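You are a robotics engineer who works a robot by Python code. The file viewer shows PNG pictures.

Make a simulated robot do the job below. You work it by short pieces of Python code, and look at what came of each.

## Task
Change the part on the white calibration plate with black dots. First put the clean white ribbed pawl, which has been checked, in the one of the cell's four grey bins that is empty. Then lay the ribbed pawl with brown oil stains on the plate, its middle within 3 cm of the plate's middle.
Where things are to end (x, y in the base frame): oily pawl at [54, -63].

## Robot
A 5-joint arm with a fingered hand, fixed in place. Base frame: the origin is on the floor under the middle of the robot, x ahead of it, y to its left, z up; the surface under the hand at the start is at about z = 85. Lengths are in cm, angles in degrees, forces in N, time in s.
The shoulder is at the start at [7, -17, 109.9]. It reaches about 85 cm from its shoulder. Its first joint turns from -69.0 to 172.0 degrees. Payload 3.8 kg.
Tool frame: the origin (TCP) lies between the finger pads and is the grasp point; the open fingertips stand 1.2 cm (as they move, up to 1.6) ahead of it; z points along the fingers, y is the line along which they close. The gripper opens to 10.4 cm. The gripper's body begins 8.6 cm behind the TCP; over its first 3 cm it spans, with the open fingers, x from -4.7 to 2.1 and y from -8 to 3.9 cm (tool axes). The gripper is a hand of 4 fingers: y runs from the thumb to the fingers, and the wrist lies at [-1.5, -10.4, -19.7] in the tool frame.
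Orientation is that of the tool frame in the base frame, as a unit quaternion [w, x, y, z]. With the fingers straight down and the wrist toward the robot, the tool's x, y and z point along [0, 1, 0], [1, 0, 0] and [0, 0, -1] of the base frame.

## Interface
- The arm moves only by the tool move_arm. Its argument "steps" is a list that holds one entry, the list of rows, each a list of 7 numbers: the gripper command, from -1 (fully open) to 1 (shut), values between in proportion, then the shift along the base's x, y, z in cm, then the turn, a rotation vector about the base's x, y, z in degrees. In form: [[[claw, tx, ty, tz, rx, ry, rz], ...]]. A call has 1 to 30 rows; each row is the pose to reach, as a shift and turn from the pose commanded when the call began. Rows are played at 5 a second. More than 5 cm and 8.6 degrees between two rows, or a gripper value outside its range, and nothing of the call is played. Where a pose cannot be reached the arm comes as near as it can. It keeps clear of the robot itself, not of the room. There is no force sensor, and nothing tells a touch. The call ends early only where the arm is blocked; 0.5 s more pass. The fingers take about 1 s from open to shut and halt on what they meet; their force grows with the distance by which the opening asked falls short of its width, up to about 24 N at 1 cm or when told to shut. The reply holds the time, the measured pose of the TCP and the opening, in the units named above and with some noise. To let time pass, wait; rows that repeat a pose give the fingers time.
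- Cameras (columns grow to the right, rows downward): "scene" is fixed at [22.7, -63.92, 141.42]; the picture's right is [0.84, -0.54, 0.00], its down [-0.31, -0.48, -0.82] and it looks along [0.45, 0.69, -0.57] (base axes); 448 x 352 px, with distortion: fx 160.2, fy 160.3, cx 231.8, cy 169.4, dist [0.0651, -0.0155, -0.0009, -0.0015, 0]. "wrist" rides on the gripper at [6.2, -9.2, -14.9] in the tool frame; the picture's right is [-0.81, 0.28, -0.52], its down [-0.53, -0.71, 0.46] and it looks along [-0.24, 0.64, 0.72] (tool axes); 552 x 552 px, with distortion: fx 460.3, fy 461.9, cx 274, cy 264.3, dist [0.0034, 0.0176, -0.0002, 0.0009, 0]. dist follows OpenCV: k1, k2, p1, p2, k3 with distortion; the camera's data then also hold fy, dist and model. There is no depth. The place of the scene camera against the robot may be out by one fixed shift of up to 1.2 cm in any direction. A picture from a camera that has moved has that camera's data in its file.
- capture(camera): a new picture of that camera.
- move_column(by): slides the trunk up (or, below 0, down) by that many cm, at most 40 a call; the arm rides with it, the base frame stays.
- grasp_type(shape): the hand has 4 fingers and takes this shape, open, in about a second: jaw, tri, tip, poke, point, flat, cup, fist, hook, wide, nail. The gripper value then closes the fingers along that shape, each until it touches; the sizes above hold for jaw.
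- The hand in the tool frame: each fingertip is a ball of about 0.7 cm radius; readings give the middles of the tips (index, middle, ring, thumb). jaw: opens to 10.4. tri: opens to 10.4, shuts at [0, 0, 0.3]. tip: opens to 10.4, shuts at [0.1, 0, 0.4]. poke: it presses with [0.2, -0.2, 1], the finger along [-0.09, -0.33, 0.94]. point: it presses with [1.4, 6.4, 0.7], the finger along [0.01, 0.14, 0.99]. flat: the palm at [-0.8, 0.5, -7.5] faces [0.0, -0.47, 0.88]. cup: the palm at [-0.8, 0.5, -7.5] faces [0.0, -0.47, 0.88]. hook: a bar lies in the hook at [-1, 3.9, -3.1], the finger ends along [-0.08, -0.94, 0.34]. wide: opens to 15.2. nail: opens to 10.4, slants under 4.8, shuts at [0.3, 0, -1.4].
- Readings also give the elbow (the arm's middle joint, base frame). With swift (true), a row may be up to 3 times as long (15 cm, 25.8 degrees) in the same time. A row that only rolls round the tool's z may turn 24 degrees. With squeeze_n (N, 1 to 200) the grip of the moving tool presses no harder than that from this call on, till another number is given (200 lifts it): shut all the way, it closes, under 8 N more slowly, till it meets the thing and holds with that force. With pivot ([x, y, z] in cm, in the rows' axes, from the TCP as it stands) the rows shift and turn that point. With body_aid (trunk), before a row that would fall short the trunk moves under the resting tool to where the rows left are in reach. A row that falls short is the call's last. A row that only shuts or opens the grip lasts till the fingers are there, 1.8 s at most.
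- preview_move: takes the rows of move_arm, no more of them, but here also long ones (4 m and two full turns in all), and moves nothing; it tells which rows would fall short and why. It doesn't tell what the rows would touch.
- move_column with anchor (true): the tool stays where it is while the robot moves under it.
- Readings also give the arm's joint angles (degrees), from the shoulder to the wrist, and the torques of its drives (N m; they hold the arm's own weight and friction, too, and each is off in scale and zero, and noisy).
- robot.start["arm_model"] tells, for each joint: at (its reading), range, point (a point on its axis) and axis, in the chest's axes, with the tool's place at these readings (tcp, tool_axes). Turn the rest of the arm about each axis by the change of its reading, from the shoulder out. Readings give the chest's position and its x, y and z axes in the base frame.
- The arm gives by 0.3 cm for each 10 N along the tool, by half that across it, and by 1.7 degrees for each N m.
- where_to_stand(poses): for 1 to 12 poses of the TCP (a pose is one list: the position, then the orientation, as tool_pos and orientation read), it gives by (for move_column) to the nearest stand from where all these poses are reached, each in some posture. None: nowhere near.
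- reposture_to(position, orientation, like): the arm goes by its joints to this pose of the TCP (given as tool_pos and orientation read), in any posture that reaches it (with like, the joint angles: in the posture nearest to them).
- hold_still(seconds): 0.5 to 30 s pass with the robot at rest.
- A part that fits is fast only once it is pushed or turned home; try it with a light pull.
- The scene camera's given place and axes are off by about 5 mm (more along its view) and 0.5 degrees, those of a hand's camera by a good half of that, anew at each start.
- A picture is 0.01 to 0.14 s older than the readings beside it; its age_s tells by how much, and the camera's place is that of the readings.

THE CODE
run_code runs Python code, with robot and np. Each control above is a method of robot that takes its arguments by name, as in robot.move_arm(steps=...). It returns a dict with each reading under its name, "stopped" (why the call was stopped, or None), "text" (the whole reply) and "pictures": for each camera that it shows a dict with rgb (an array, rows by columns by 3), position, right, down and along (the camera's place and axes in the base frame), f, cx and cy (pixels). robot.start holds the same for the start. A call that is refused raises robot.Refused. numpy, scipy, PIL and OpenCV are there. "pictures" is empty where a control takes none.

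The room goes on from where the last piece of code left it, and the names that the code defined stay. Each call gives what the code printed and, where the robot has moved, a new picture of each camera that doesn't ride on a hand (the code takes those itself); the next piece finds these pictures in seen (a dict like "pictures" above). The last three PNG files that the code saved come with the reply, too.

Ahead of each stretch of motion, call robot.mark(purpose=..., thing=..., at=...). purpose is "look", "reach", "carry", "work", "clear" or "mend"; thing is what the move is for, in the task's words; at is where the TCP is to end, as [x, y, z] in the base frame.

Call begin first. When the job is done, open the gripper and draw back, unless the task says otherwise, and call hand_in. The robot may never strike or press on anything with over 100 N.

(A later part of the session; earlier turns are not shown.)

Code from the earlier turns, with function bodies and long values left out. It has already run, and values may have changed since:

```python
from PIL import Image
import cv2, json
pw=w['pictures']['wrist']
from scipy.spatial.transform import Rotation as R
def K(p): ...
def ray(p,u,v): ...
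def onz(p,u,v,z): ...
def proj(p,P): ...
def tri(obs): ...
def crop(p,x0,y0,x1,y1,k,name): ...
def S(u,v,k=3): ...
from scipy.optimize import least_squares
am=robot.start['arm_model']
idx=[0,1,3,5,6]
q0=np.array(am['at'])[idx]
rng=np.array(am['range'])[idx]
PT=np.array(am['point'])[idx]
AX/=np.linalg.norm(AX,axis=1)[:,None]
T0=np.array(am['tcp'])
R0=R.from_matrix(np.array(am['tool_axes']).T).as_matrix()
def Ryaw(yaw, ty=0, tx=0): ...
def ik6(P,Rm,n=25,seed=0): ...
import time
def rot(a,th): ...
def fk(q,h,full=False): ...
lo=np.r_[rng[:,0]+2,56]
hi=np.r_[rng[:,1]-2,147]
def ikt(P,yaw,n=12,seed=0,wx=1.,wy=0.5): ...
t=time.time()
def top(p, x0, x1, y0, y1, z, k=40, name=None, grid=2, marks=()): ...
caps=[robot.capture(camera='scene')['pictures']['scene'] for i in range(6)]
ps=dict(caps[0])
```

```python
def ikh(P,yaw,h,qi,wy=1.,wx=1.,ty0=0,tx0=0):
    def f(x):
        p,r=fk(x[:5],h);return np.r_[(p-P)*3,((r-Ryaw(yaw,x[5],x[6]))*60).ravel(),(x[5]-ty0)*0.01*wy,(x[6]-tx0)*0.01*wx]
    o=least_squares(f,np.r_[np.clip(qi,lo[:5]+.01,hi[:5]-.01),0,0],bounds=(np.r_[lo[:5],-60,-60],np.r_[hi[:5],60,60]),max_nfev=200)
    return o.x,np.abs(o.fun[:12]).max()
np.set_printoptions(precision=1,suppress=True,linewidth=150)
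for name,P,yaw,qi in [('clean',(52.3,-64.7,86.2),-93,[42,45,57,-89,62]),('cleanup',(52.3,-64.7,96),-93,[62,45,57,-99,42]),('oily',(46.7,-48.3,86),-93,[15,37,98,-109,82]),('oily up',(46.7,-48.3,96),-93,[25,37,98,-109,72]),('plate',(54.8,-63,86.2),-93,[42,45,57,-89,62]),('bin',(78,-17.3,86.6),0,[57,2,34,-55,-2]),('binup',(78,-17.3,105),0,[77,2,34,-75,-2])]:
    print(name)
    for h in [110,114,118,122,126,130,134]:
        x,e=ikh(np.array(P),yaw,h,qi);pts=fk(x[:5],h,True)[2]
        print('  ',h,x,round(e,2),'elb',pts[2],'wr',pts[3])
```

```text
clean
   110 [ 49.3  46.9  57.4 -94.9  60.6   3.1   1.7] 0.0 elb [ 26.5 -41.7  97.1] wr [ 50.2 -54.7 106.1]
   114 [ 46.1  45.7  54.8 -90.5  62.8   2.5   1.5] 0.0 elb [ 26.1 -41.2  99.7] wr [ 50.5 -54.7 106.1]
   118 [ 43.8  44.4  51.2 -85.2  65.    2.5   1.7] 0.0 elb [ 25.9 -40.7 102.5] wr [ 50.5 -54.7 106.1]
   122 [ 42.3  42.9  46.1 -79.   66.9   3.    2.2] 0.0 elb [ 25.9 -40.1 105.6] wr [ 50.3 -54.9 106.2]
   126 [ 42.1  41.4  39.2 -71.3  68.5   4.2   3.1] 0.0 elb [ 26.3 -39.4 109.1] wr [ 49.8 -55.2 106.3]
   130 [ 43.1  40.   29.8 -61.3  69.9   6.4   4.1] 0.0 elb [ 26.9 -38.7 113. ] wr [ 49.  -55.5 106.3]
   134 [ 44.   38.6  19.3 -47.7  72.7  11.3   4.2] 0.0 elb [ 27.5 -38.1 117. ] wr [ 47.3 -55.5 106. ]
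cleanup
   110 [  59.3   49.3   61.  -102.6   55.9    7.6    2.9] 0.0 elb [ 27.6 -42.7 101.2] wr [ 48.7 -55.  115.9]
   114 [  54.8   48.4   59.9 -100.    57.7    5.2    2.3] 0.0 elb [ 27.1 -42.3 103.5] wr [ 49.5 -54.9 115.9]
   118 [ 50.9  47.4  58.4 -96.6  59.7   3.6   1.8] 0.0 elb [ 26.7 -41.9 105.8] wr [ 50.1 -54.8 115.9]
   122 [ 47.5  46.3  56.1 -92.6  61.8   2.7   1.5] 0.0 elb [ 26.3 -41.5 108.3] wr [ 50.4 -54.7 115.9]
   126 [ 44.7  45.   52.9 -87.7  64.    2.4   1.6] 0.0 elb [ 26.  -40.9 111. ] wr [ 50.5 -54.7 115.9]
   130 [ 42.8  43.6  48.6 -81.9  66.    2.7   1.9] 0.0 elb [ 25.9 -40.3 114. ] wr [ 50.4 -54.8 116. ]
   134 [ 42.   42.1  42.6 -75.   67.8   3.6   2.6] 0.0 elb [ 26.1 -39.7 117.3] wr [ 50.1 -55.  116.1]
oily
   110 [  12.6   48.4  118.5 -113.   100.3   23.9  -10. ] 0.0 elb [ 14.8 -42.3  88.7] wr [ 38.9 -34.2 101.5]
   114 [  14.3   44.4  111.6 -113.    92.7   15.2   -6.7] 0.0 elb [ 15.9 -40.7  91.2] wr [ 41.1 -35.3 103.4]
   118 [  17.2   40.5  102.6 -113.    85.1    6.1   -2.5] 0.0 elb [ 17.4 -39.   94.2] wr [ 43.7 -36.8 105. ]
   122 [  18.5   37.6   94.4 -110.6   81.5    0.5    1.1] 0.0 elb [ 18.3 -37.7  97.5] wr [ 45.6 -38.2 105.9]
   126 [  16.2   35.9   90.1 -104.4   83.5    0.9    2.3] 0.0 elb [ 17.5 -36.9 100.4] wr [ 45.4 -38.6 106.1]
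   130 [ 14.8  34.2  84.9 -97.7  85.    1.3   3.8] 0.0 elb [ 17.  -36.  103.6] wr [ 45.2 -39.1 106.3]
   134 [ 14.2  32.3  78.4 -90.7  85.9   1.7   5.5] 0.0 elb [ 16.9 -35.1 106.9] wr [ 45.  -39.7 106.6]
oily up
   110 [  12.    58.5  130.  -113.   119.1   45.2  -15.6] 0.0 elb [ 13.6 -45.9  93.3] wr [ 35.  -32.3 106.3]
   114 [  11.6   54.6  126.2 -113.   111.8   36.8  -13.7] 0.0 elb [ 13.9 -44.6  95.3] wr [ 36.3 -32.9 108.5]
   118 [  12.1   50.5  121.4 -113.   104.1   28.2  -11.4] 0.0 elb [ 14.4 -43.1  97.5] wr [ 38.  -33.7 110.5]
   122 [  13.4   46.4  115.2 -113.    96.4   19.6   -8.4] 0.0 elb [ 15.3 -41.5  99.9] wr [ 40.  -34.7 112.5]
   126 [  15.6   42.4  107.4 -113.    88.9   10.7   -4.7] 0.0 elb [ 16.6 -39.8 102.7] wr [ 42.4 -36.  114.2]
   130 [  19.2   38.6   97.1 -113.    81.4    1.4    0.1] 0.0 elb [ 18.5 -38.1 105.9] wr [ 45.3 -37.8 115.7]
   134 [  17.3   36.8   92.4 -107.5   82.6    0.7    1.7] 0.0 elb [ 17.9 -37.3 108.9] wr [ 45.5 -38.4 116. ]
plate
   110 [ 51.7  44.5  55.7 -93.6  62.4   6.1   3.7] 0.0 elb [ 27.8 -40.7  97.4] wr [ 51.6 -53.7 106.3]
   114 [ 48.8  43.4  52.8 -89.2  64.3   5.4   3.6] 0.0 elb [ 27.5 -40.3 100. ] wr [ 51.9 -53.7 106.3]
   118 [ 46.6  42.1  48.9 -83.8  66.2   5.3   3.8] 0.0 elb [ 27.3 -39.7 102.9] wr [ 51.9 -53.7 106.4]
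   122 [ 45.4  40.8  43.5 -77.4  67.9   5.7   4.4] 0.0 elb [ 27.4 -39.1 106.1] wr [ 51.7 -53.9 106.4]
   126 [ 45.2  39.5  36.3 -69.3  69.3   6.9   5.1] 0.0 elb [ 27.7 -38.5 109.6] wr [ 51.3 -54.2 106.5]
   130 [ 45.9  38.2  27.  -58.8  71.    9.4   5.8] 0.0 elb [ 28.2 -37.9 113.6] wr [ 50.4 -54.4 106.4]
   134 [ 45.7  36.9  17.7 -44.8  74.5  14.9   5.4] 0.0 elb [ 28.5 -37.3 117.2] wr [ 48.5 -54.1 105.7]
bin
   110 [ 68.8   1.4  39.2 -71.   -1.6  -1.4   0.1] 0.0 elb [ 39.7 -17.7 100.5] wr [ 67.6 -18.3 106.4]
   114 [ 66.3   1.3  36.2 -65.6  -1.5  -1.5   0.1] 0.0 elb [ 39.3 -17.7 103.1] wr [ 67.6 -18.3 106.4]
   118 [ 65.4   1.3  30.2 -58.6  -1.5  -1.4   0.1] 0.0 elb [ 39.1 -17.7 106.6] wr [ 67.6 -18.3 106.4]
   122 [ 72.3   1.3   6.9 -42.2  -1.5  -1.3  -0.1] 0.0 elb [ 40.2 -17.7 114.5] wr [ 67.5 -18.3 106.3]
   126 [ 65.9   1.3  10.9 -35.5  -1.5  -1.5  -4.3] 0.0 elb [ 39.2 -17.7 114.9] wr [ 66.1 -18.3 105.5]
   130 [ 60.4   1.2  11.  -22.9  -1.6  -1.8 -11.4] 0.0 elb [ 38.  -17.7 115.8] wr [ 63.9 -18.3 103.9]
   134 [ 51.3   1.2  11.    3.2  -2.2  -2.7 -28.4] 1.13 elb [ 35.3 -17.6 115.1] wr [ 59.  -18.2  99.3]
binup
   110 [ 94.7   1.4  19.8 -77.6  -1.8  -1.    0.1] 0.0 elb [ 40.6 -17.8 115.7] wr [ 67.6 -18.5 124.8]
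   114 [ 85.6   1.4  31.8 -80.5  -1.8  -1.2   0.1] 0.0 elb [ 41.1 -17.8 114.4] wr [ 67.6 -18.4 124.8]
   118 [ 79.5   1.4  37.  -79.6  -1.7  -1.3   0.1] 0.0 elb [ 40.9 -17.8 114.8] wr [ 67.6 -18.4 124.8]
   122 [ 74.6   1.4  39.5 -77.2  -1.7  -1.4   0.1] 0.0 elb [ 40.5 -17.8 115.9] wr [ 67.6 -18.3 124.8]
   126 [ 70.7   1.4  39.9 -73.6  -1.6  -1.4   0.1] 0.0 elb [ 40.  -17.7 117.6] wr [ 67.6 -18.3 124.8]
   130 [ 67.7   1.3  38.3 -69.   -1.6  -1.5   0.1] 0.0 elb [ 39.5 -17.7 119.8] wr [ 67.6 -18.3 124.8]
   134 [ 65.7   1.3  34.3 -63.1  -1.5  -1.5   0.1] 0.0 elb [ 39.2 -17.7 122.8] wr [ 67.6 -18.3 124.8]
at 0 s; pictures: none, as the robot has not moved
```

```python
last=robot.start
def Rq(q): return R.from_quat([q[1],q[2],q[3],q[0]]).as_matrix()
def state(r):
    return np.array(r['tool_pos'],float),Rq(r['orientation']),np.array(r['joint angles'])[idx],r['chest position'][2]
def angles(Rm):
    M=Rm@np.array([[0,1,0],[1,0,0],[0,0,-1.]]).T
    a=R.from_matrix(M).as_euler('ZXY',degrees=True); return a  # yaw, ty, tx
def mkrows(poses,grips,P0,Rs):
    rows=[];pp,pr=P0,Rs;ms=ma=0
    for (p,r),g in zip(poses,grips):
        ms=max(ms,np.linalg.norm(p-pp));ma=max(ma,np.degrees(R.from_matrix(r@pr.T).magnitude()));pp,pr=p,r
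        rows.append([float(g),*map(float,p-P0),*map(float,R.from_matrix(r@Rs.T).as_rotvec(degrees=True))])
    print('rows',len(rows),'max step',round(ms,2),'max turn',round(ma,2))
    return rows
def ease(n,a=0.25):
    t=np.linspace(0,1,2001);v=np.minimum(1,np.minimum(t,1-t)/a);v=0.5-0.5*np.cos(np.pi*v);s=np.cumsum(v);s/=s[-1]
    return np.interp(np.arange(1,n+1)/n,t,s)
def gcmd(w): return 1-2*w/10.4
def show(r):
    p,Rm,q,h=state(r);print('stopped',r['stopped'],'t',r['clock'],'P',np.array2string(p,precision=2),'ang',angles(Rm),'q',q,'h',h,'gap',r['finger_gap'],'\n tips',r['fingertips'],'tq',r['joint torques'],'fk',np.array2string(fk(q,h)[0],precision=2))
P0,Rs,qs,h=state(last)
x,e=ikh(np.array([52.3,-64.7,95.]),-92,h,[59,49,61,-102,56],wy=2);print(x,e,angles(fk(x[:5],h)[1]))
qg=x[:5]
ss=ease(20)
qq=[qs+(qg-qs)*s for s in ss]
for q in qq:
    p,r,pts=fk(q,h,True);print(p,angles(r),'elb',pts[2],'wr',pts[3])
poses=[fk(q,h) for q in qq]
rows=mkrows(poses,[-1+(gcmd(6.5)+1)*s for s in ss],*fk(qs,h))
print(robot.preview_move(steps=[rows])['text'])
```

```text
[  61.7   48.7   56.  -102.    53.1    5.4    5.7] 0.0012358138946950703 [-92.    5.4   5.7]
[ 62.5 -27.9 131.8] [-0.2  0.1  0.1] elb [ 31.9 -23.7 132.3] wr [ 52.  -29.4 151.6]
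[ 62.7 -28.4 131.2] [-1.4  0.9  0.5] elb [ 32.2 -24.  131.8] wr [ 52.4 -30.  151. ]
[ 63.4 -29.7 129.7] [-4.4  2.5  1.3] elb [ 32.8 -24.8 130.7] wr [ 53.2 -31.3 149.6]
[ 64.2 -31.6 127.4] [-9.2  4.9  2.7] elb [ 33.8 -25.9 129. ] wr [ 54.3 -33.3 147.4]
[ 65.  -34.1 124.4] [-15.4   7.3   4.6] elb [ 34.8 -27.3 126.8] wr [ 55.4 -35.7 144.6]
[ 65.5 -36.6 121.3] [-22.    9.1   6.7] elb [ 35.5 -28.6 124.5] wr [ 56.3 -38.1 141.6]
[ 65.7 -39.2 118.2] [-28.7  10.4   8.8] elb [ 36.  -30.  122.1] wr [ 56.8 -40.3 138.7]
[ 65.6 -41.9 115.1] [-35.5  11.   10.7] elb [ 36.3 -31.4 119.8] wr [ 57.  -42.5 135.8]
[ 65.2 -44.5 112.2] [-42.3  11.2  12.3] elb [ 36.3 -32.7 117.4] wr [ 57.  -44.6 133. ]
[ 64.5 -47.1 109.3] [-49.   10.9  13.5] elb [ 36.1 -34.  115.1] wr [ 56.7 -46.5 130.3]
[ 63.5 -49.7 106.6] [-55.6  10.2  14.2] elb [ 35.6 -35.2 112.9] wr [ 56.2 -48.3 127.7]
[ 62.3 -52.2 104.1] [-61.9   9.4  14.4] elb [ 34.9 -36.4 110.8] wr [ 55.4 -50.  125.3]
[ 60.8 -54.7 101.8] [-68.1   8.4  14. ] elb [ 34.1 -37.6 108.8] wr [ 54.5 -51.5 123. ]
[ 59.1 -57.1  99.8] [-73.9   7.4  13.1] elb [ 33.  -38.8 107. ] wr [ 53.5 -52.8 121. ]
[ 57.3 -59.4  98. ] [-79.5   6.5  11.6] elb [ 31.8 -39.9 105.3] wr [ 52.3 -54.  119.1]
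[ 55.4 -61.6  96.6] [-84.6   5.9   9.6] elb [ 30.4 -40.9 103.8] wr [ 51.1 -54.9 117.6]
[ 53.8 -63.2  95.7] [-88.5   5.6   7.8] elb [ 29.3 -41.7 102.8] wr [ 50.1 -55.6 116.4]
[ 52.8 -64.2  95.2] [-90.9   5.4   6.4] elb [ 28.5 -42.2 102.2] wr [ 49.5 -56.  115.7]
[ 52.4 -64.6  95. ] [-91.9   5.4   5.8] elb [ 28.2 -42.4 102. ] wr [ 49.2 -56.1 115.5]
[ 52.3 -64.7  95. ] [-92.    5.4   5.7] elb [ 28.1 -42.4 101.9] wr [ 49.2 -56.2 115.4]
rows 20 max step 4.06 max turn 6.87
every row is in reach
fingertips at the last pose, as now bent (base frame): [[52.8, -70.5, 94.2], [51.1, -70.6, 93.9], [49.4, -70.5, 94.2], [52.5, -58.9, 95.4]]
at 0 s; pictures: scene
```

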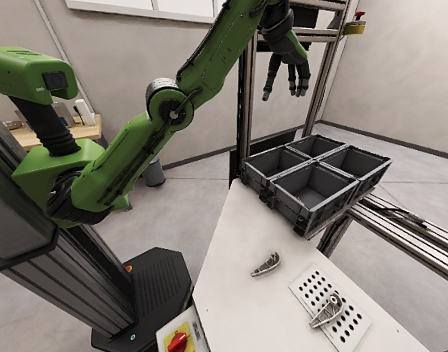

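```python
robot.mark(purpose='reach',thing='clean white ribbed pawl',at=[52.3,-64.7,95.0])
last=robot.move_arm(steps=[rows]);show(last)
cmdP,cmdR=poses[-1]
def grab(cam,n=4):
    c=[robot.capture(camera=cam)['pictures'][cam] for i in range(n+1)][1:]
    p=dict(c[-1]);p['rgb']=np.mean([a['rgb'] for a in c],0).round().astype('u1')
    for k in('position','right','down','along'):p[k]=np.mean([a[k] for a in c],0)
    return p
w1=grab('wrist');s1=grab('scene')
Image.fromarray(w1['rgb']).resize((1104,1104),Image.LANCZOS).save('w1.png')
Image.fromarray(s1['rgb']).resize((1344,1056),Image.LANCZOS).save('s1.png')
top(w1,42,64,-75,-52,85.3,45,'t1.png');print(w1['position'])
```

```text
stopped None t 4.5 P [ 52.31 -64.85  94.83] ang [-91.9   5.2   5.9] q [  61.9   48.7   55.7 -102.    52.8] h 109.96 gap 6.56 
 tips [[0.59, 3.96, 0.33], [-1.05, 4.01, 0.42], [-2.71, 4.01, 0.06], [-0.01, -3.97, 0.34]] tq [12.19, 8.23, 0.23, 4.72, 0.14, 0.53, 0.0] fk [ 52.25 -64.77  95.02]
[ 57.3 -57.4 111.1]
at 4 s; pictures: scene, w1.png, s1.png, t1.png
```

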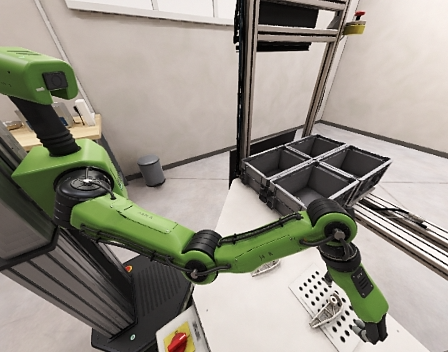

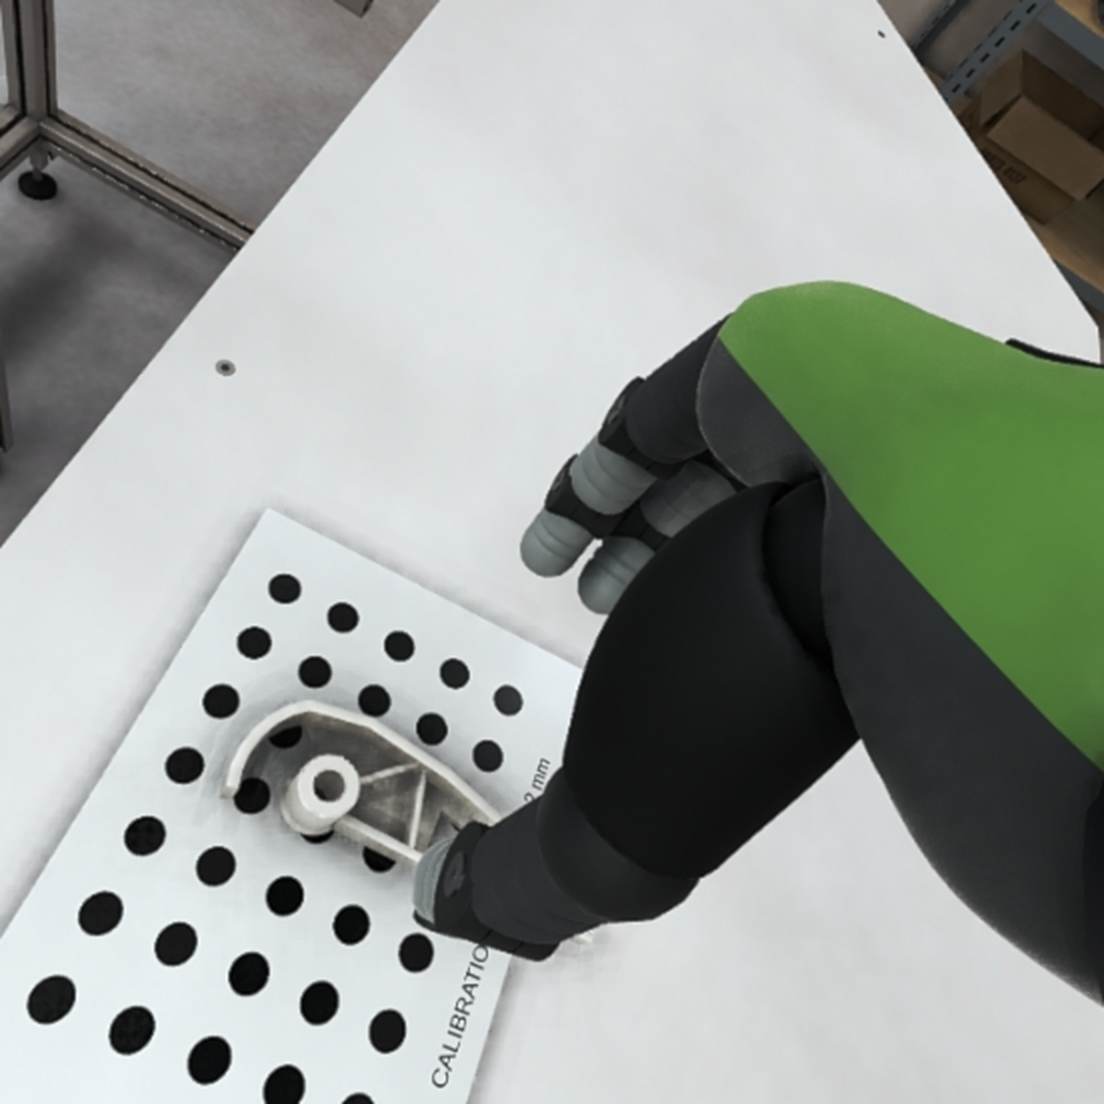

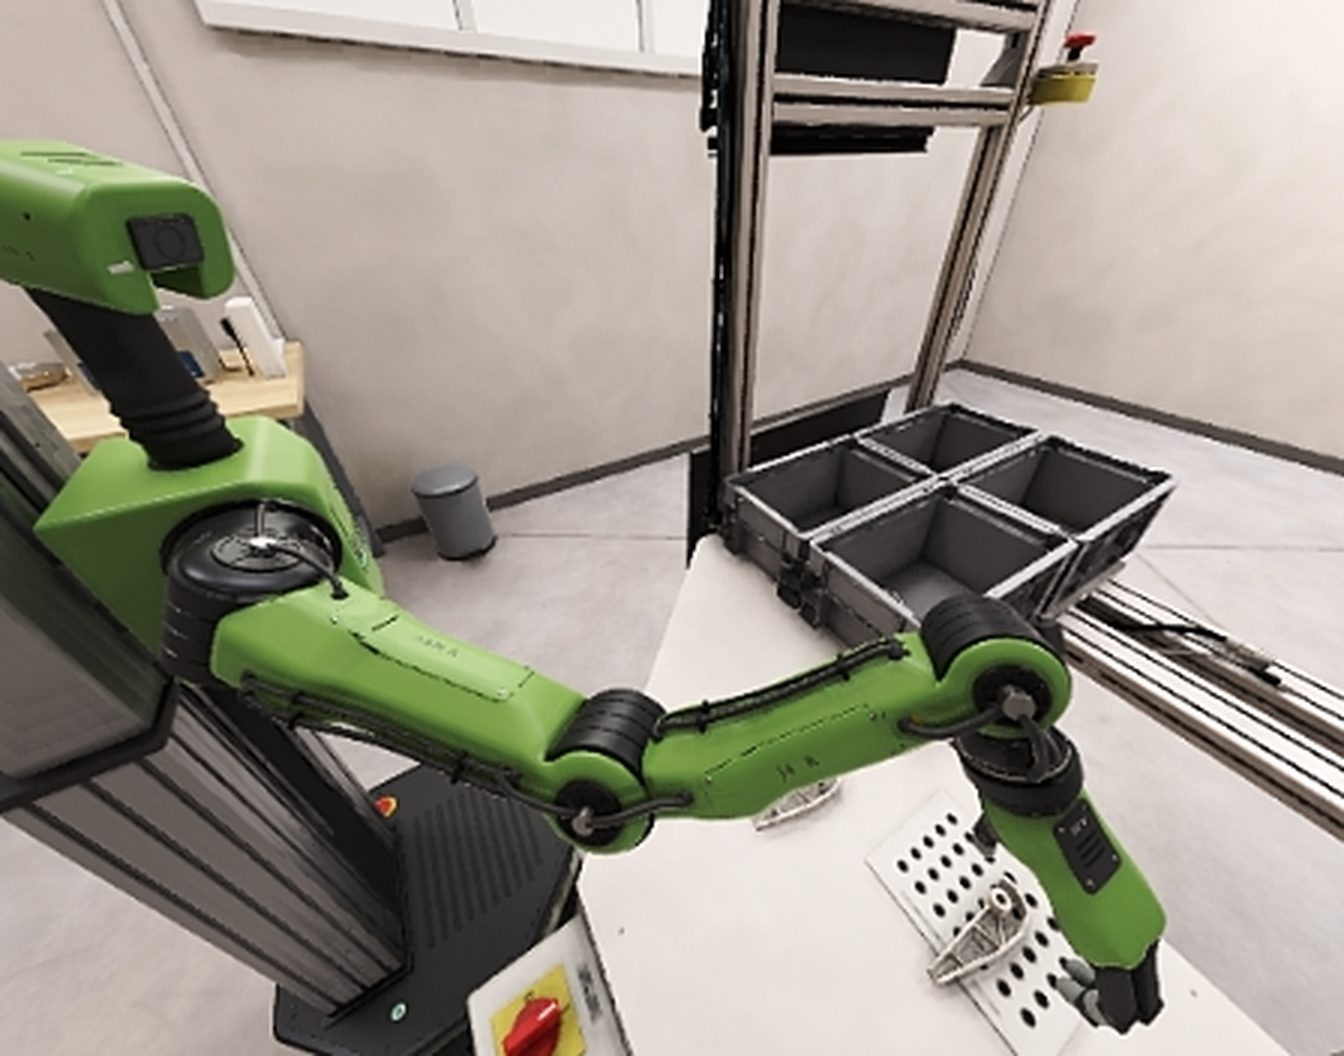

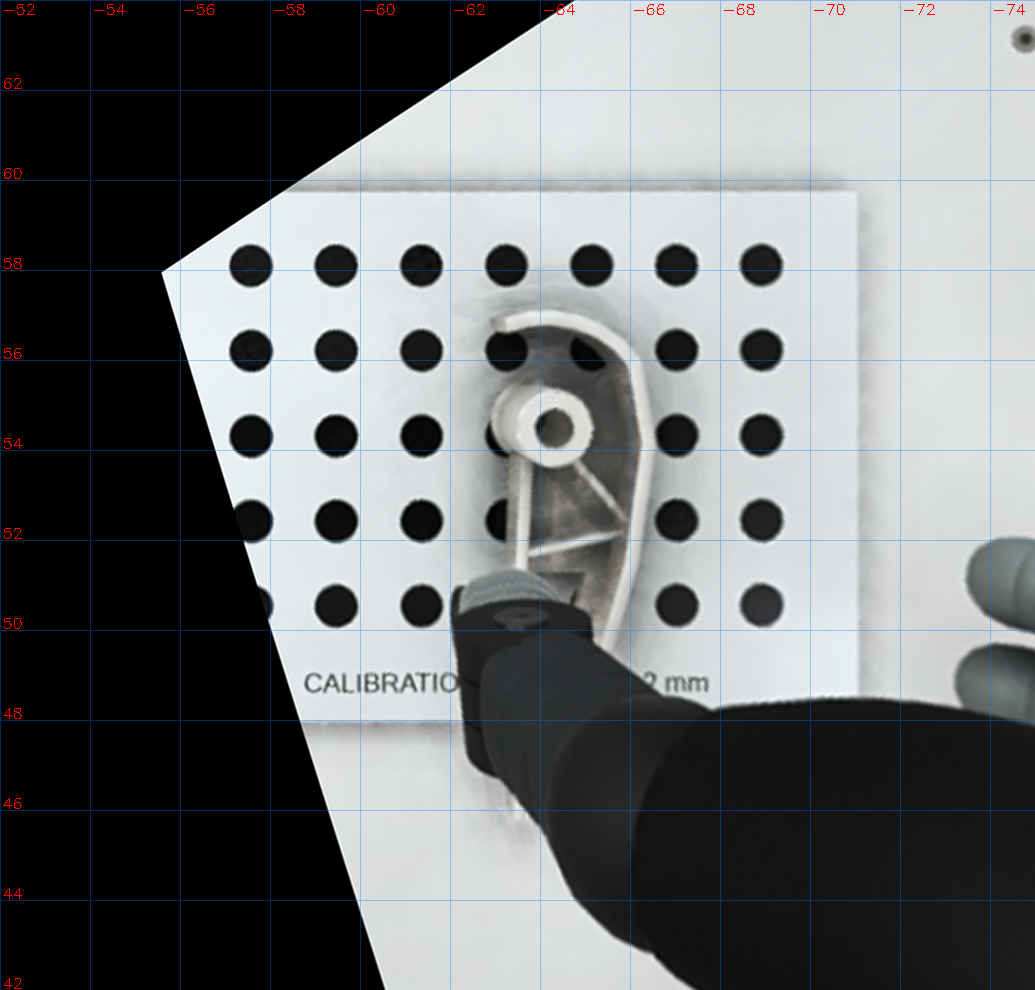

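```python
np.set_printoptions(precision=2,suppress=True,linewidth=150)
def centroid(p,uv,r):
    g=p['rgb'].astype(float).mean(2);u,v=uv
    for it in range(3):
        yy,xx=np.mgrid[:g.shape[0],:g.shape[1]];m=(xx-u)**2+(yy-v)**2<=r*r
        bg=np.percentile(g[m],85);wt=np.clip(bg*0.85-g,0,None)*m
        u,v=(wt*xx).sum()/wt.sum(),(wt*yy).sum()/wt.sum()
    return u,v
obsS={};obsW={}
for i in range(5):
    for j in range(7):
        if j in(3,4) and i>0 or (j in (3,4) and i==0): 
            okS=False
        else: okS=True
        Ps=[57.5-1.915*i,-57.85-1.905*j,86.8];Pw=[58.1-1.89*i,-57.55-1.89*j,85.3]
        if okS and not(j==6 and i==4 and False): obsS[i,j]=centroid(ps,proj(ps,Ps)[0],3.6)
        if not(j in(3,4,5) and i>0) and not(j==0 and i>2): obsW[i,j]=centroid(w1,proj(w1,Pw)[0],17 if j<3 else 12)
im=cv2.resize(ps['rgb'],None,fx=8,fy=8,interpolation=cv2.INTER_CUBIC)
for u,v in obsS.values(): cv2.circle(im,(int(u*8+4),int(v*8+4)),2,(255,0,0),-1)
Image.fromarray(im[250*8:352*8,280*8:385*8]).save('c0.png')
# fingertips in the scene pictures
def tipsW(r):
    p,Rm,_,_=state(r);return p+np.array(r['fingertips'])@Rm.T
k=10
a=cv2.resize(ps['rgb'],None,fx=k,fy=k,interpolation=cv2.INTER_CUBIC);b=cv2.resize(s1['rgb'],None,fx=k,fy=k,interpolation=cv2.INTER_CUBIC)
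for img,r in((a,robot.start),(b,last)):
    for u,v in proj(ps,tipsW(r)): cv2.circle(img,(int(u*k+k/2),int(v*k+k/2)),3,(255,0,0),-1)
Image.fromarray(np.hstack([a[60*k:120*k,255*k:320*k],b[292*k:352*k,335*k:400*k]])).save('c1.png')
c=cv2.resize(w1['rgb'],None,fx=4,fy=4,interpolation=cv2.INTER_CUBIC)
for (u,v),P in zip(proj(w1,tipsW(last)),tipsW(last)): cv2.circle(c,(int(u*4+2),int(v*4+2)),int(4*460*0.7/np.linalg.norm(P-w1['position'])),(255,0,0),1)
Image.fromarray(c[240*4:500*4,90*4:350*4]).save('c2.png')
```

```text
at 4 s; pictures: c0.png, c1.png, c2.png
```

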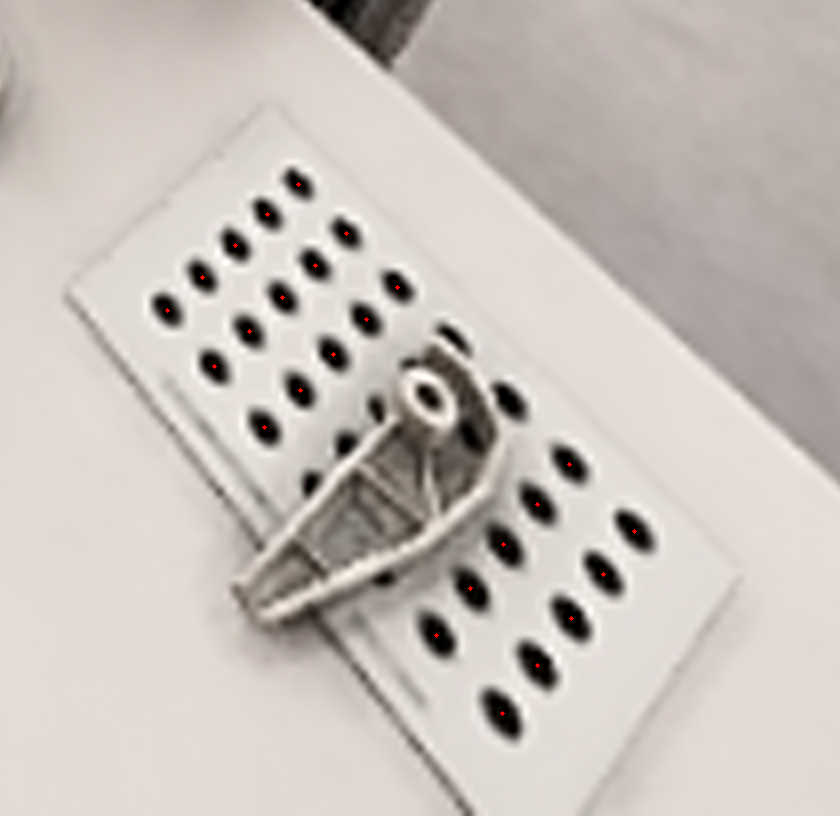

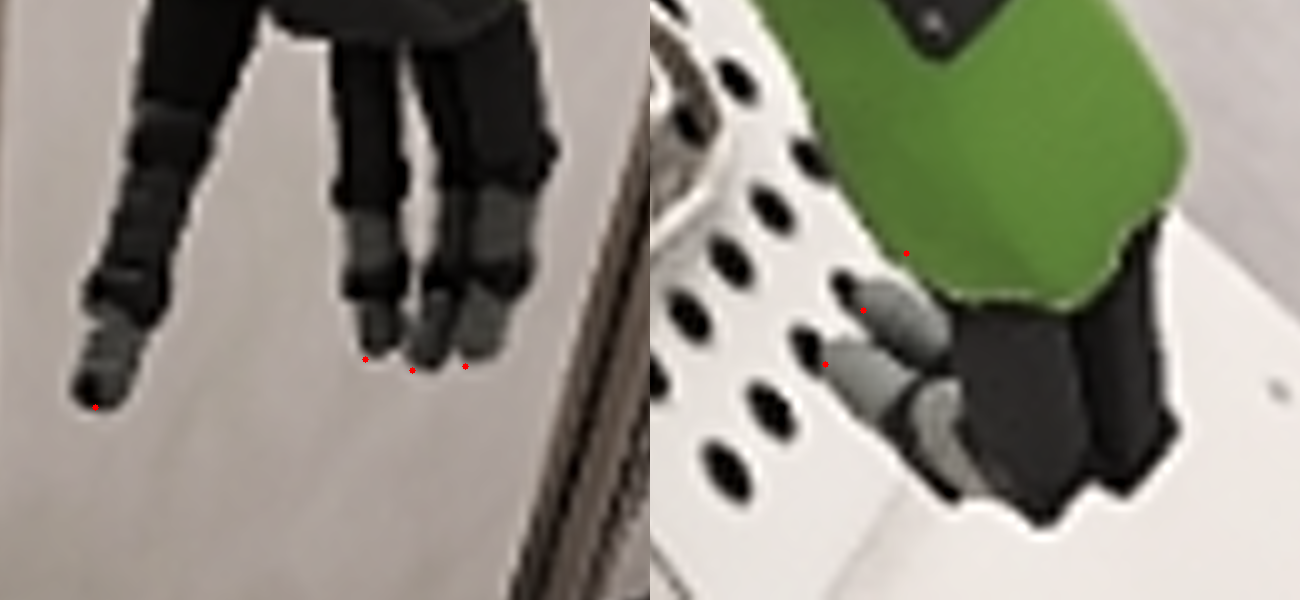

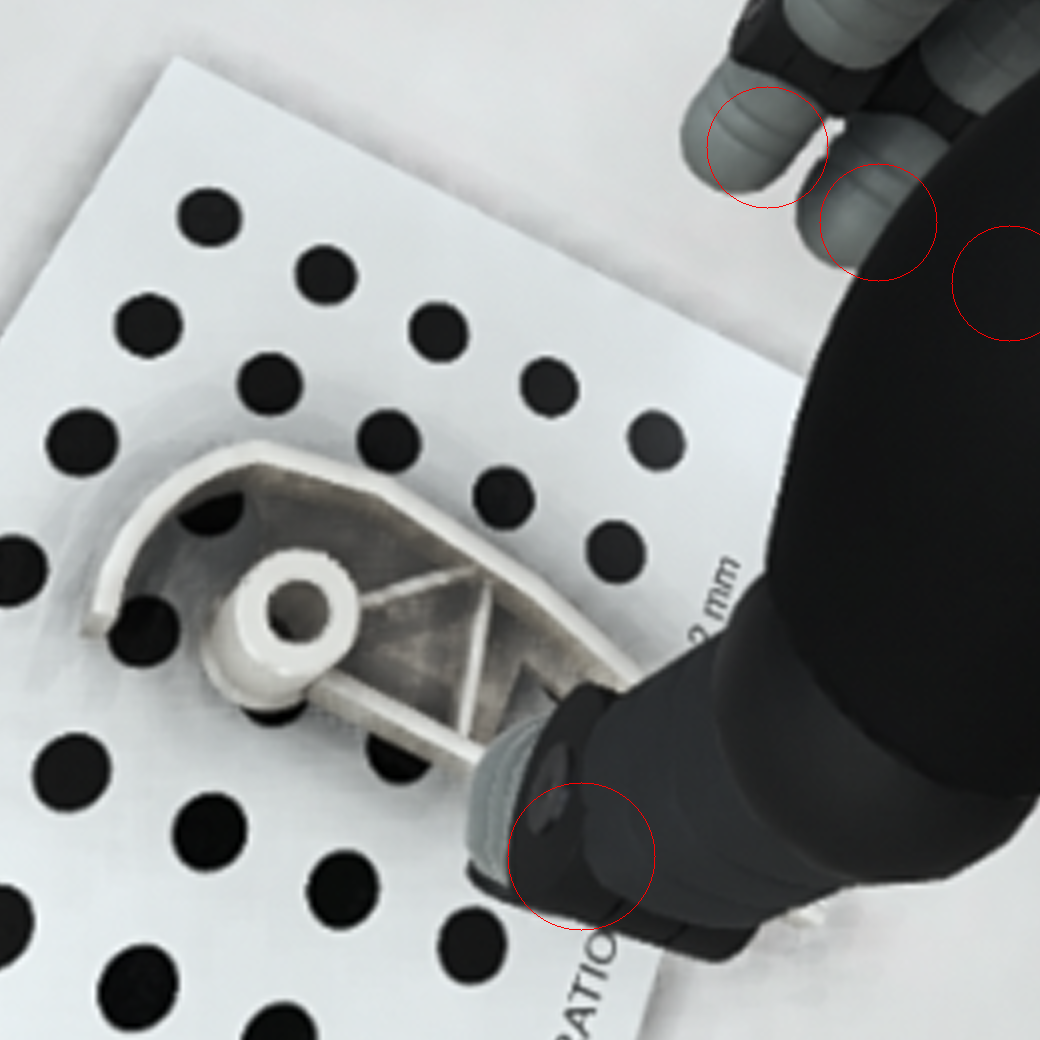

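```python
def adjS(p,d):
    q=dict(p);Rr=R.from_rotvec(np.radians(d[3:6])).as_matrix();q['position']=p['position']+d[:3]
    for k in('right','down','along'):q[k]=Rr@p[k]
    return q
def adjW(p,d):
    C=np.stack([p['right'],p['down'],p['along']],1);q=dict(p);q['position']=p['position']+C@d[:3]
    C=C@R.from_rotvec(np.radians(d[3:6])).as_matrix();q['right'],q['down'],q['along']=C.T;return q
def Z(u,v,k,x0=0,y0=0): return ((u+.5)/k-.5+x0,(v+.5)/k-.5+y0)
tS0=[Z(379,338,10,255,60),Z(428,349,10,255,60),Z(477,339,10,255,60),Z(99,382,10,255,60)]
tS1={1:Z(885-650,307,10,335,292),2:Z(848-650,366,10,335,292)}
tW1={0:Z(735,140,4,90,240),1:Z(852,213,4,90,240)}
pairs={'center':(S(948,481),'w0',S(413,470,2)),'nearmid':(S(808,541),'w0',S(172,905,2)),'nearR':(S(935,636),'w0',S(520,1065,2)),'leftmid':(S(852,437),'w0',S(148,300,2)),
 'hole':(S(1194,993),'w1',S(225,367,2)),'hub':(Z(428,398,8,280,250),'w1',Z(298,610,4,90,240)),'corner':(Z(740,578,8,280,250),'w1',Z(176,57,4,90,240))}
t0=tipsW(robot.start);t1=tipsW(last)
def res(x,pri=1):
    cs=adjS(ps,x[:6]);cw=adjW(w1,x[6:12]);c0=adjW(pw,x[6:12]);ox,oy,oz,th,px,py=x[12:18];r=[]
    def D(i,j): return [ox-px*i*np.cos(th)+py*j*np.sin(th),oy-px*i*np.sin(th)-py*j*np.cos(th),oz]
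    r+=list(((proj(cs,[D(*k) for k in obsS])-np.array(list(obsS.values())))/0.15).ravel())
    r+=list(((proj(cw,[D(*k) for k in obsW])-np.array(list(obsW.values())))/0.5).ravel())
    r+=list(((proj(cs,t0)-np.array(tS0))/0.8).ravel())
    for k,v in tS1.items(): r+=list((proj(cs,t1[k])[0]-v)/0.8)
    for k,v in tW1.items(): r+=list((proj(cw,t1[k])[0]-v)/3.)
    for n,(a,c,b) in enumerate(pairs.values()):
        X=x[18+3*n:21+3*n];r+=list((proj(cs,X)[0]-a)/0.6)+list((proj(cw if c=='w1' else c0,X)[0]-b)/2.)
    r+=list(x[:3]/0.8)+list(x[3:6]/0.4)+list(x[6:9]/0.22)+list(x[9:12]/0.25)
    return np.array(r)
X0=[tri([(ps,*a),(w1 if c=='w1' else pw,*b)])[0] for a,c,b in pairs.values()]
o=least_squares(res,np.r_[np.zeros(12),58.1,-57.5,85.3,0,1.9,1.9,np.ravel(X0)])
sd=np.sqrt(np.diag(np.linalg.inv(o.jac.T@o.jac)))
print(o.cost,len(o.fun));print(o.x[:6],o.x[6:12],o.x[12:18],sd[12:18]);
for n,k in enumerate(pairs):print(k,o.x[18+3*n:21+3*n],sd[18+3*n:21+3*n])
dS,dW=o.x[:6],o.x[6:12]
cs=adjS(ps,dS);cw=adjW(w1,dW)
for n,a,b in [('hook end',(432,343),(100,612)),('rib/outer',(440,528),(495,572)),('rib/inner',(352,466),(462,752)),('outer corner',(499,437),(258,452))]:
    print(n,tri([(cs,*Z(*a,8,280,250)),(cw,*Z(*b,4,90,240))]))
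A=top(cs,44,60,-70,-59,86.6,55);B=top(cw,44,60,-70,-59,86.6,55);Image.fromarray(np.hstack([A,B])).save('t1.png')
```

```text
36.90391055772549 148
[ 0.23 -0.09 -0.41  0.09  0.46  0.39] [ 0.24  0.11 -0.29  0.18  0.21  0.12] [ 57.89 -57.53  85.09   0.     1.93   1.93] [0.08 0.07 0.18 0.   0.01 0.01]
center [ 94.46 -27.72  98.67] [0.59 0.27 0.53]
nearmid [ 63.77 -27.48  99.1 ] [0.23 0.19 0.39]
nearR [ 64.06 -47.21  98.92] [0.23 0.16 0.32]
leftmid [93.73 -8.03 99.03] [0.73 0.41 0.68]
hole [ 63.12 -75.44  84.72] [0.18 0.16 0.33]
hub [ 54.42 -63.83  87.21] [0.12 0.1  0.3 ]
corner [ 59.56 -71.4   84.9 ] [0.15 0.14 0.32]
hook end (array([ 56.61, -63.04,  86.23]), [np.float64(0.012771179862356688), np.float64(0.012771179862369442)])
rib/outer (array([ 52.04, -65.79,  86.24]), [np.float64(0.07356553136546924), np.float64(0.07356553136549138)])
rib/inner (array([ 51.41, -63.5 ,  85.69]), [np.float64(0.043250277459938535), np.float64(0.043250277459962426)])
outer corner (array([ 55.73, -65.63,  86.64]), [np.float64(0.047004853565435586), np.float64(0.047004853565449256)])
at 4 s; pictures: t1.png
```

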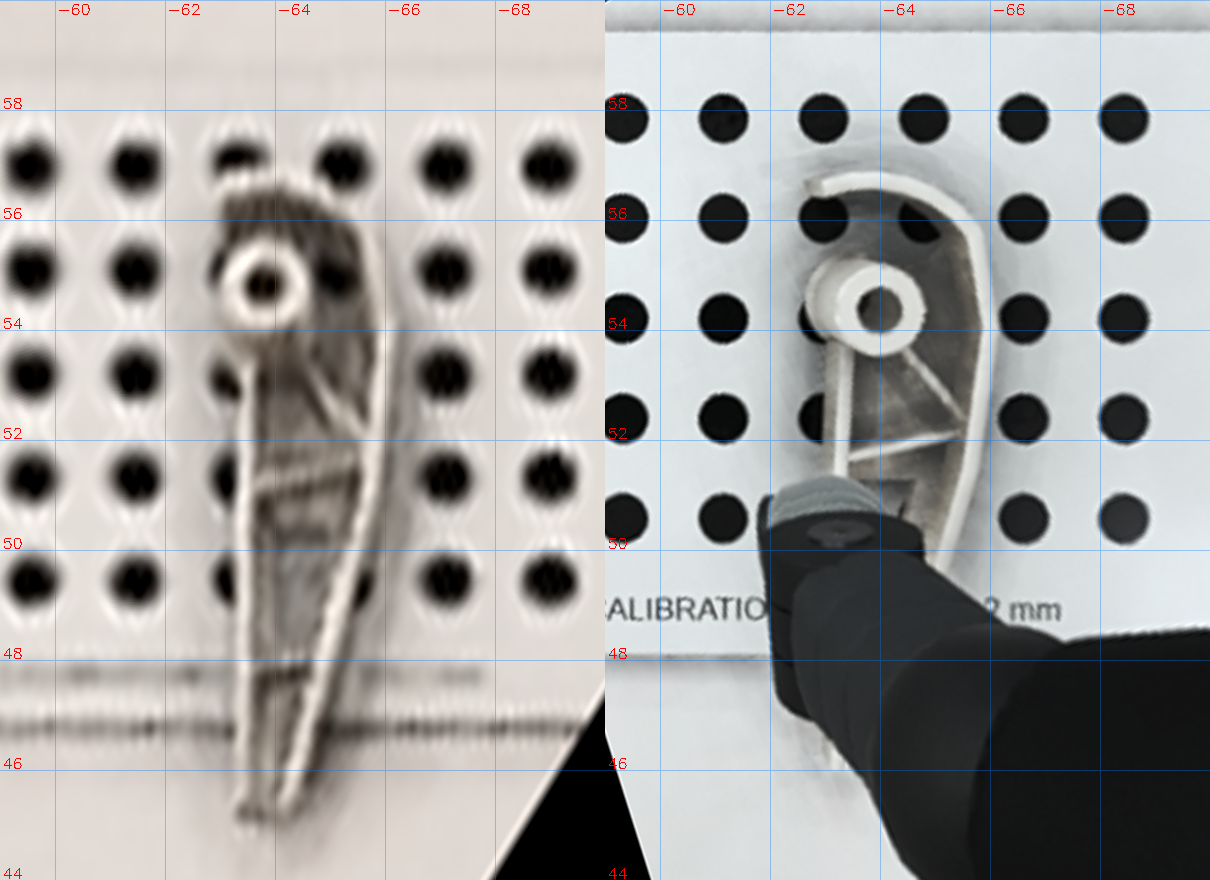

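```python
def line(P0,P1,a0,a1,n,h,qi,ss=None):
    out=[];qs_=[]
    for s in (ease(n,0.35) if ss is None else ss):
        P=P0+(P1-P0)*s;a=np.array(a0)+(np.array(a1)-a0)*s
        x,e=ikh(P,a[0],h,qi,ty0=a[1],tx0=a[2]);qi=x[:5];out.append(fk(qi,h));qs_.append(qi)
        if e>0.05:print('err',e)
    return out,qs_
Pm,Rm,q,h=state(last)
off=Pm-cmdP;print(off)
G1=np.array([52.0,-64.6,86.45])
poses,qq=line(cmdP,G1-off,angles(cmdR),[-90.5,1,0],7,h,q)
for (p,r),q_ in zip(poses,qq):print(p,angles(r),q_)
rows=mkrows(poses,np.linspace(gcmd(6.2),gcmd(5),7),cmdP,cmdR)
pv=robot.preview_move(steps=[rows]);print(pv['text'])
if 'every row is in reach' in pv['text']:
    robot.mark(purpose='reach',thing='clean white ribbed pawl',at=G1.tolist())
    last=robot.move_arm(steps=[rows]);show(last);cmdP,cmdR=poses[-1]
    print(tipsW(last))
    w2=grab('wrist');s2=grab('scene')
    Image.fromarray(w2['rgb']).resize((1104,1104),Image.LANCZOS).save('w1.png')
    top(adjW(w2,dW),44,62,-73,-56,85.1,55,'t1.png',marks=tipsW(last));
```

```text
[ 0.01 -0.15 -0.17]
[ 52.29 -64.69  94.77] [-91.96   5.25   5.57] [  61.26   48.62   56.19 -101.92   53.18]
[ 52.25 -64.66  93.55] [-91.74   4.49   4.7 ] [  59.14   48.45   56.98 -101.24   53.83]
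[ 52.18 -64.6   91.73] [-91.41   3.5    3.43] [  56.03   48.18   58.07 -100.07   54.9 ]
[ 52.11 -64.55  89.89] [-91.08   2.7    2.23] [ 53.    47.88  59.02 -98.7   56.09]
[ 52.04 -64.49  88.07] [-90.76   2.11   1.15] [ 50.15  47.55  59.76 -97.19  57.33]
[ 52.   -64.46  86.85] [-90.54   1.8    0.5 ] [ 48.33  47.31  60.12 -96.08  58.2 ]
[ 51.99 -64.45  86.62] [-90.5    1.75   0.38] [ 47.99  47.26  60.18 -95.86  58.36]
rows 7 max step 1.84 max turn 1.62
every row is in reach
fingertips at the last pose, as now bent (base frame): [[52.6, -68.5, 86.2], [50.9, -68.5, 86.2], [49.3, -68.5, 86.5], [52.0, -60.5, 86.3]]
stopped None t 6.4 P [ 51.99 -64.53  86.69] ang [-90.58   1.83   0.35] q [ 48.   47.3  60.2 -95.9  58.3] h 109.97 gap 5.0 
 tips [[0.57, 3.23, 0.45], [-1.06, 3.2, 0.44], [-2.65, 3.23, -0.03], [0.02, -3.32, 0.35]] tq [11.37, 11.01, 0.23, 4.41, 0.11, 0.34, 0.04] fk [ 51.96 -64.47  86.66]
[[ 52.54 -67.76  86.24]
 [ 50.91 -67.72  86.2 ]
 [ 49.31 -67.73  86.62]
 [ 52.05 -61.21  86.36]]
at 6 s; pictures: scene, w1.png, t1.png
```

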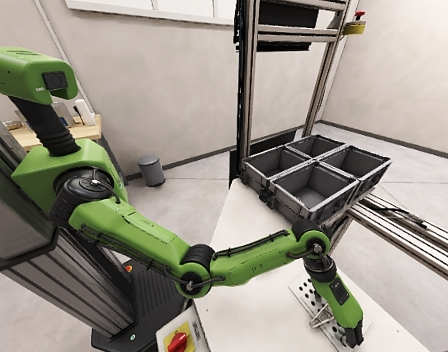

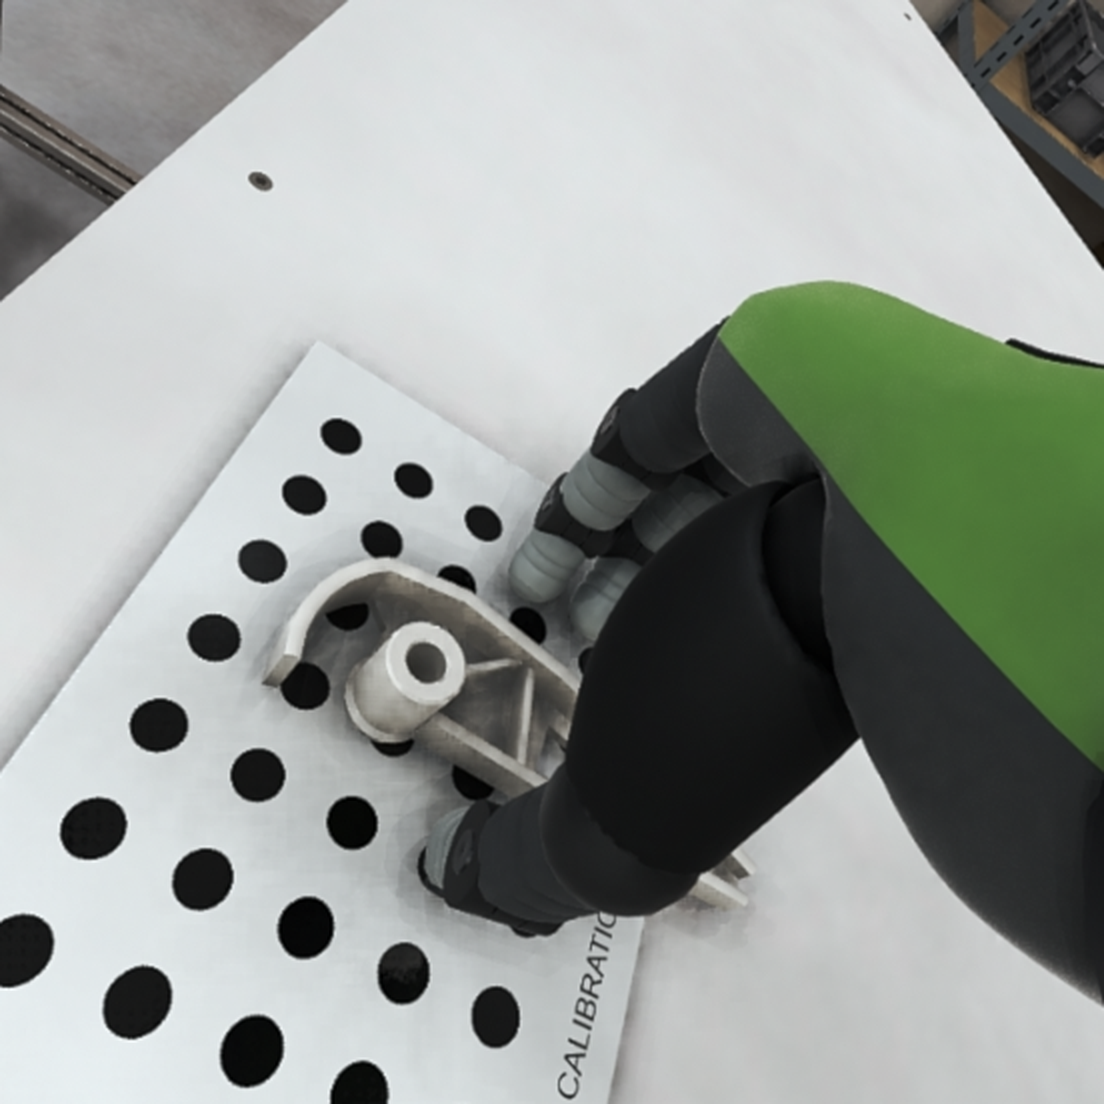

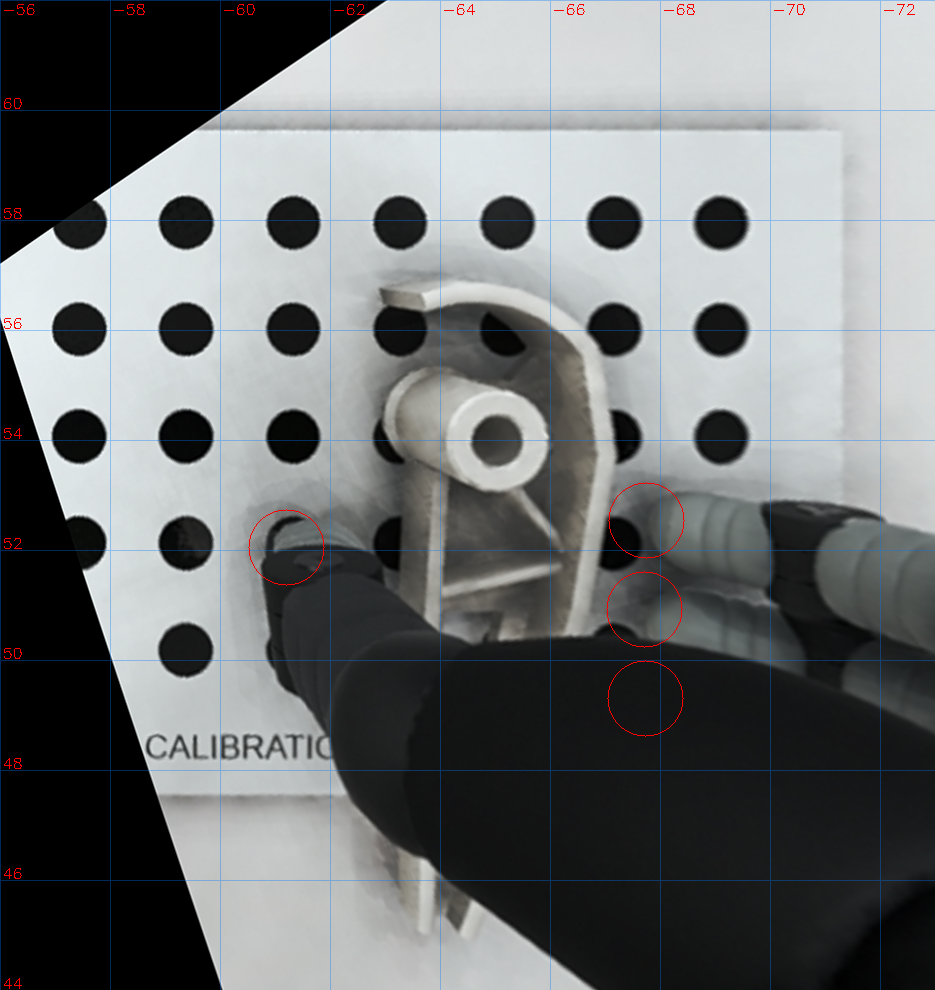

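```python
robot.mark(purpose='reach',thing='clean white ribbed pawl',at=[52.0,-64.6,86.5])
last=robot.move_arm(steps=[[[gcmd(4.0),0,-0.05,-0.15,0,0,0],[1,0,-0.05,-0.15,0,0,0]]],squeeze_n=12);show(last)
cmdP=cmdP+[0,-0.05,-0.15]
print(tipsW(last))
w3=grab('wrist');Image.fromarray(w3['rgb']).resize((1104,1104),Image.LANCZOS).save('w1.png')
s3=grab('scene');crop(s3,270,215,400,352,8,'c0.png')
```

```text
stopped None t 7.7 P [ 51.9  -64.61  86.61] ang [-90.46   1.72   0.35] q [ 48.   47.3  60.  -95.7  58.3] h 109.97 gap 2.8 
 tips [[0.6, 2.13, 0.34], [-1.1, 2.05, 0.32], [-2.8, 1.78, 0.02], [-0.01, -1.61, 0.1]] tq [10.81, 10.33, 0.24, 4.14, 0.14, 0.23, -0.01] fk [ 51.96 -64.53  86.58]
[[ 52.49 -66.74  86.28]
 [ 50.79 -66.65  86.24]
 [ 49.09 -66.37  86.5 ]
 [ 51.91 -63.    86.52]]
at 8 s; pictures: scene, w1.png, c0.png
```

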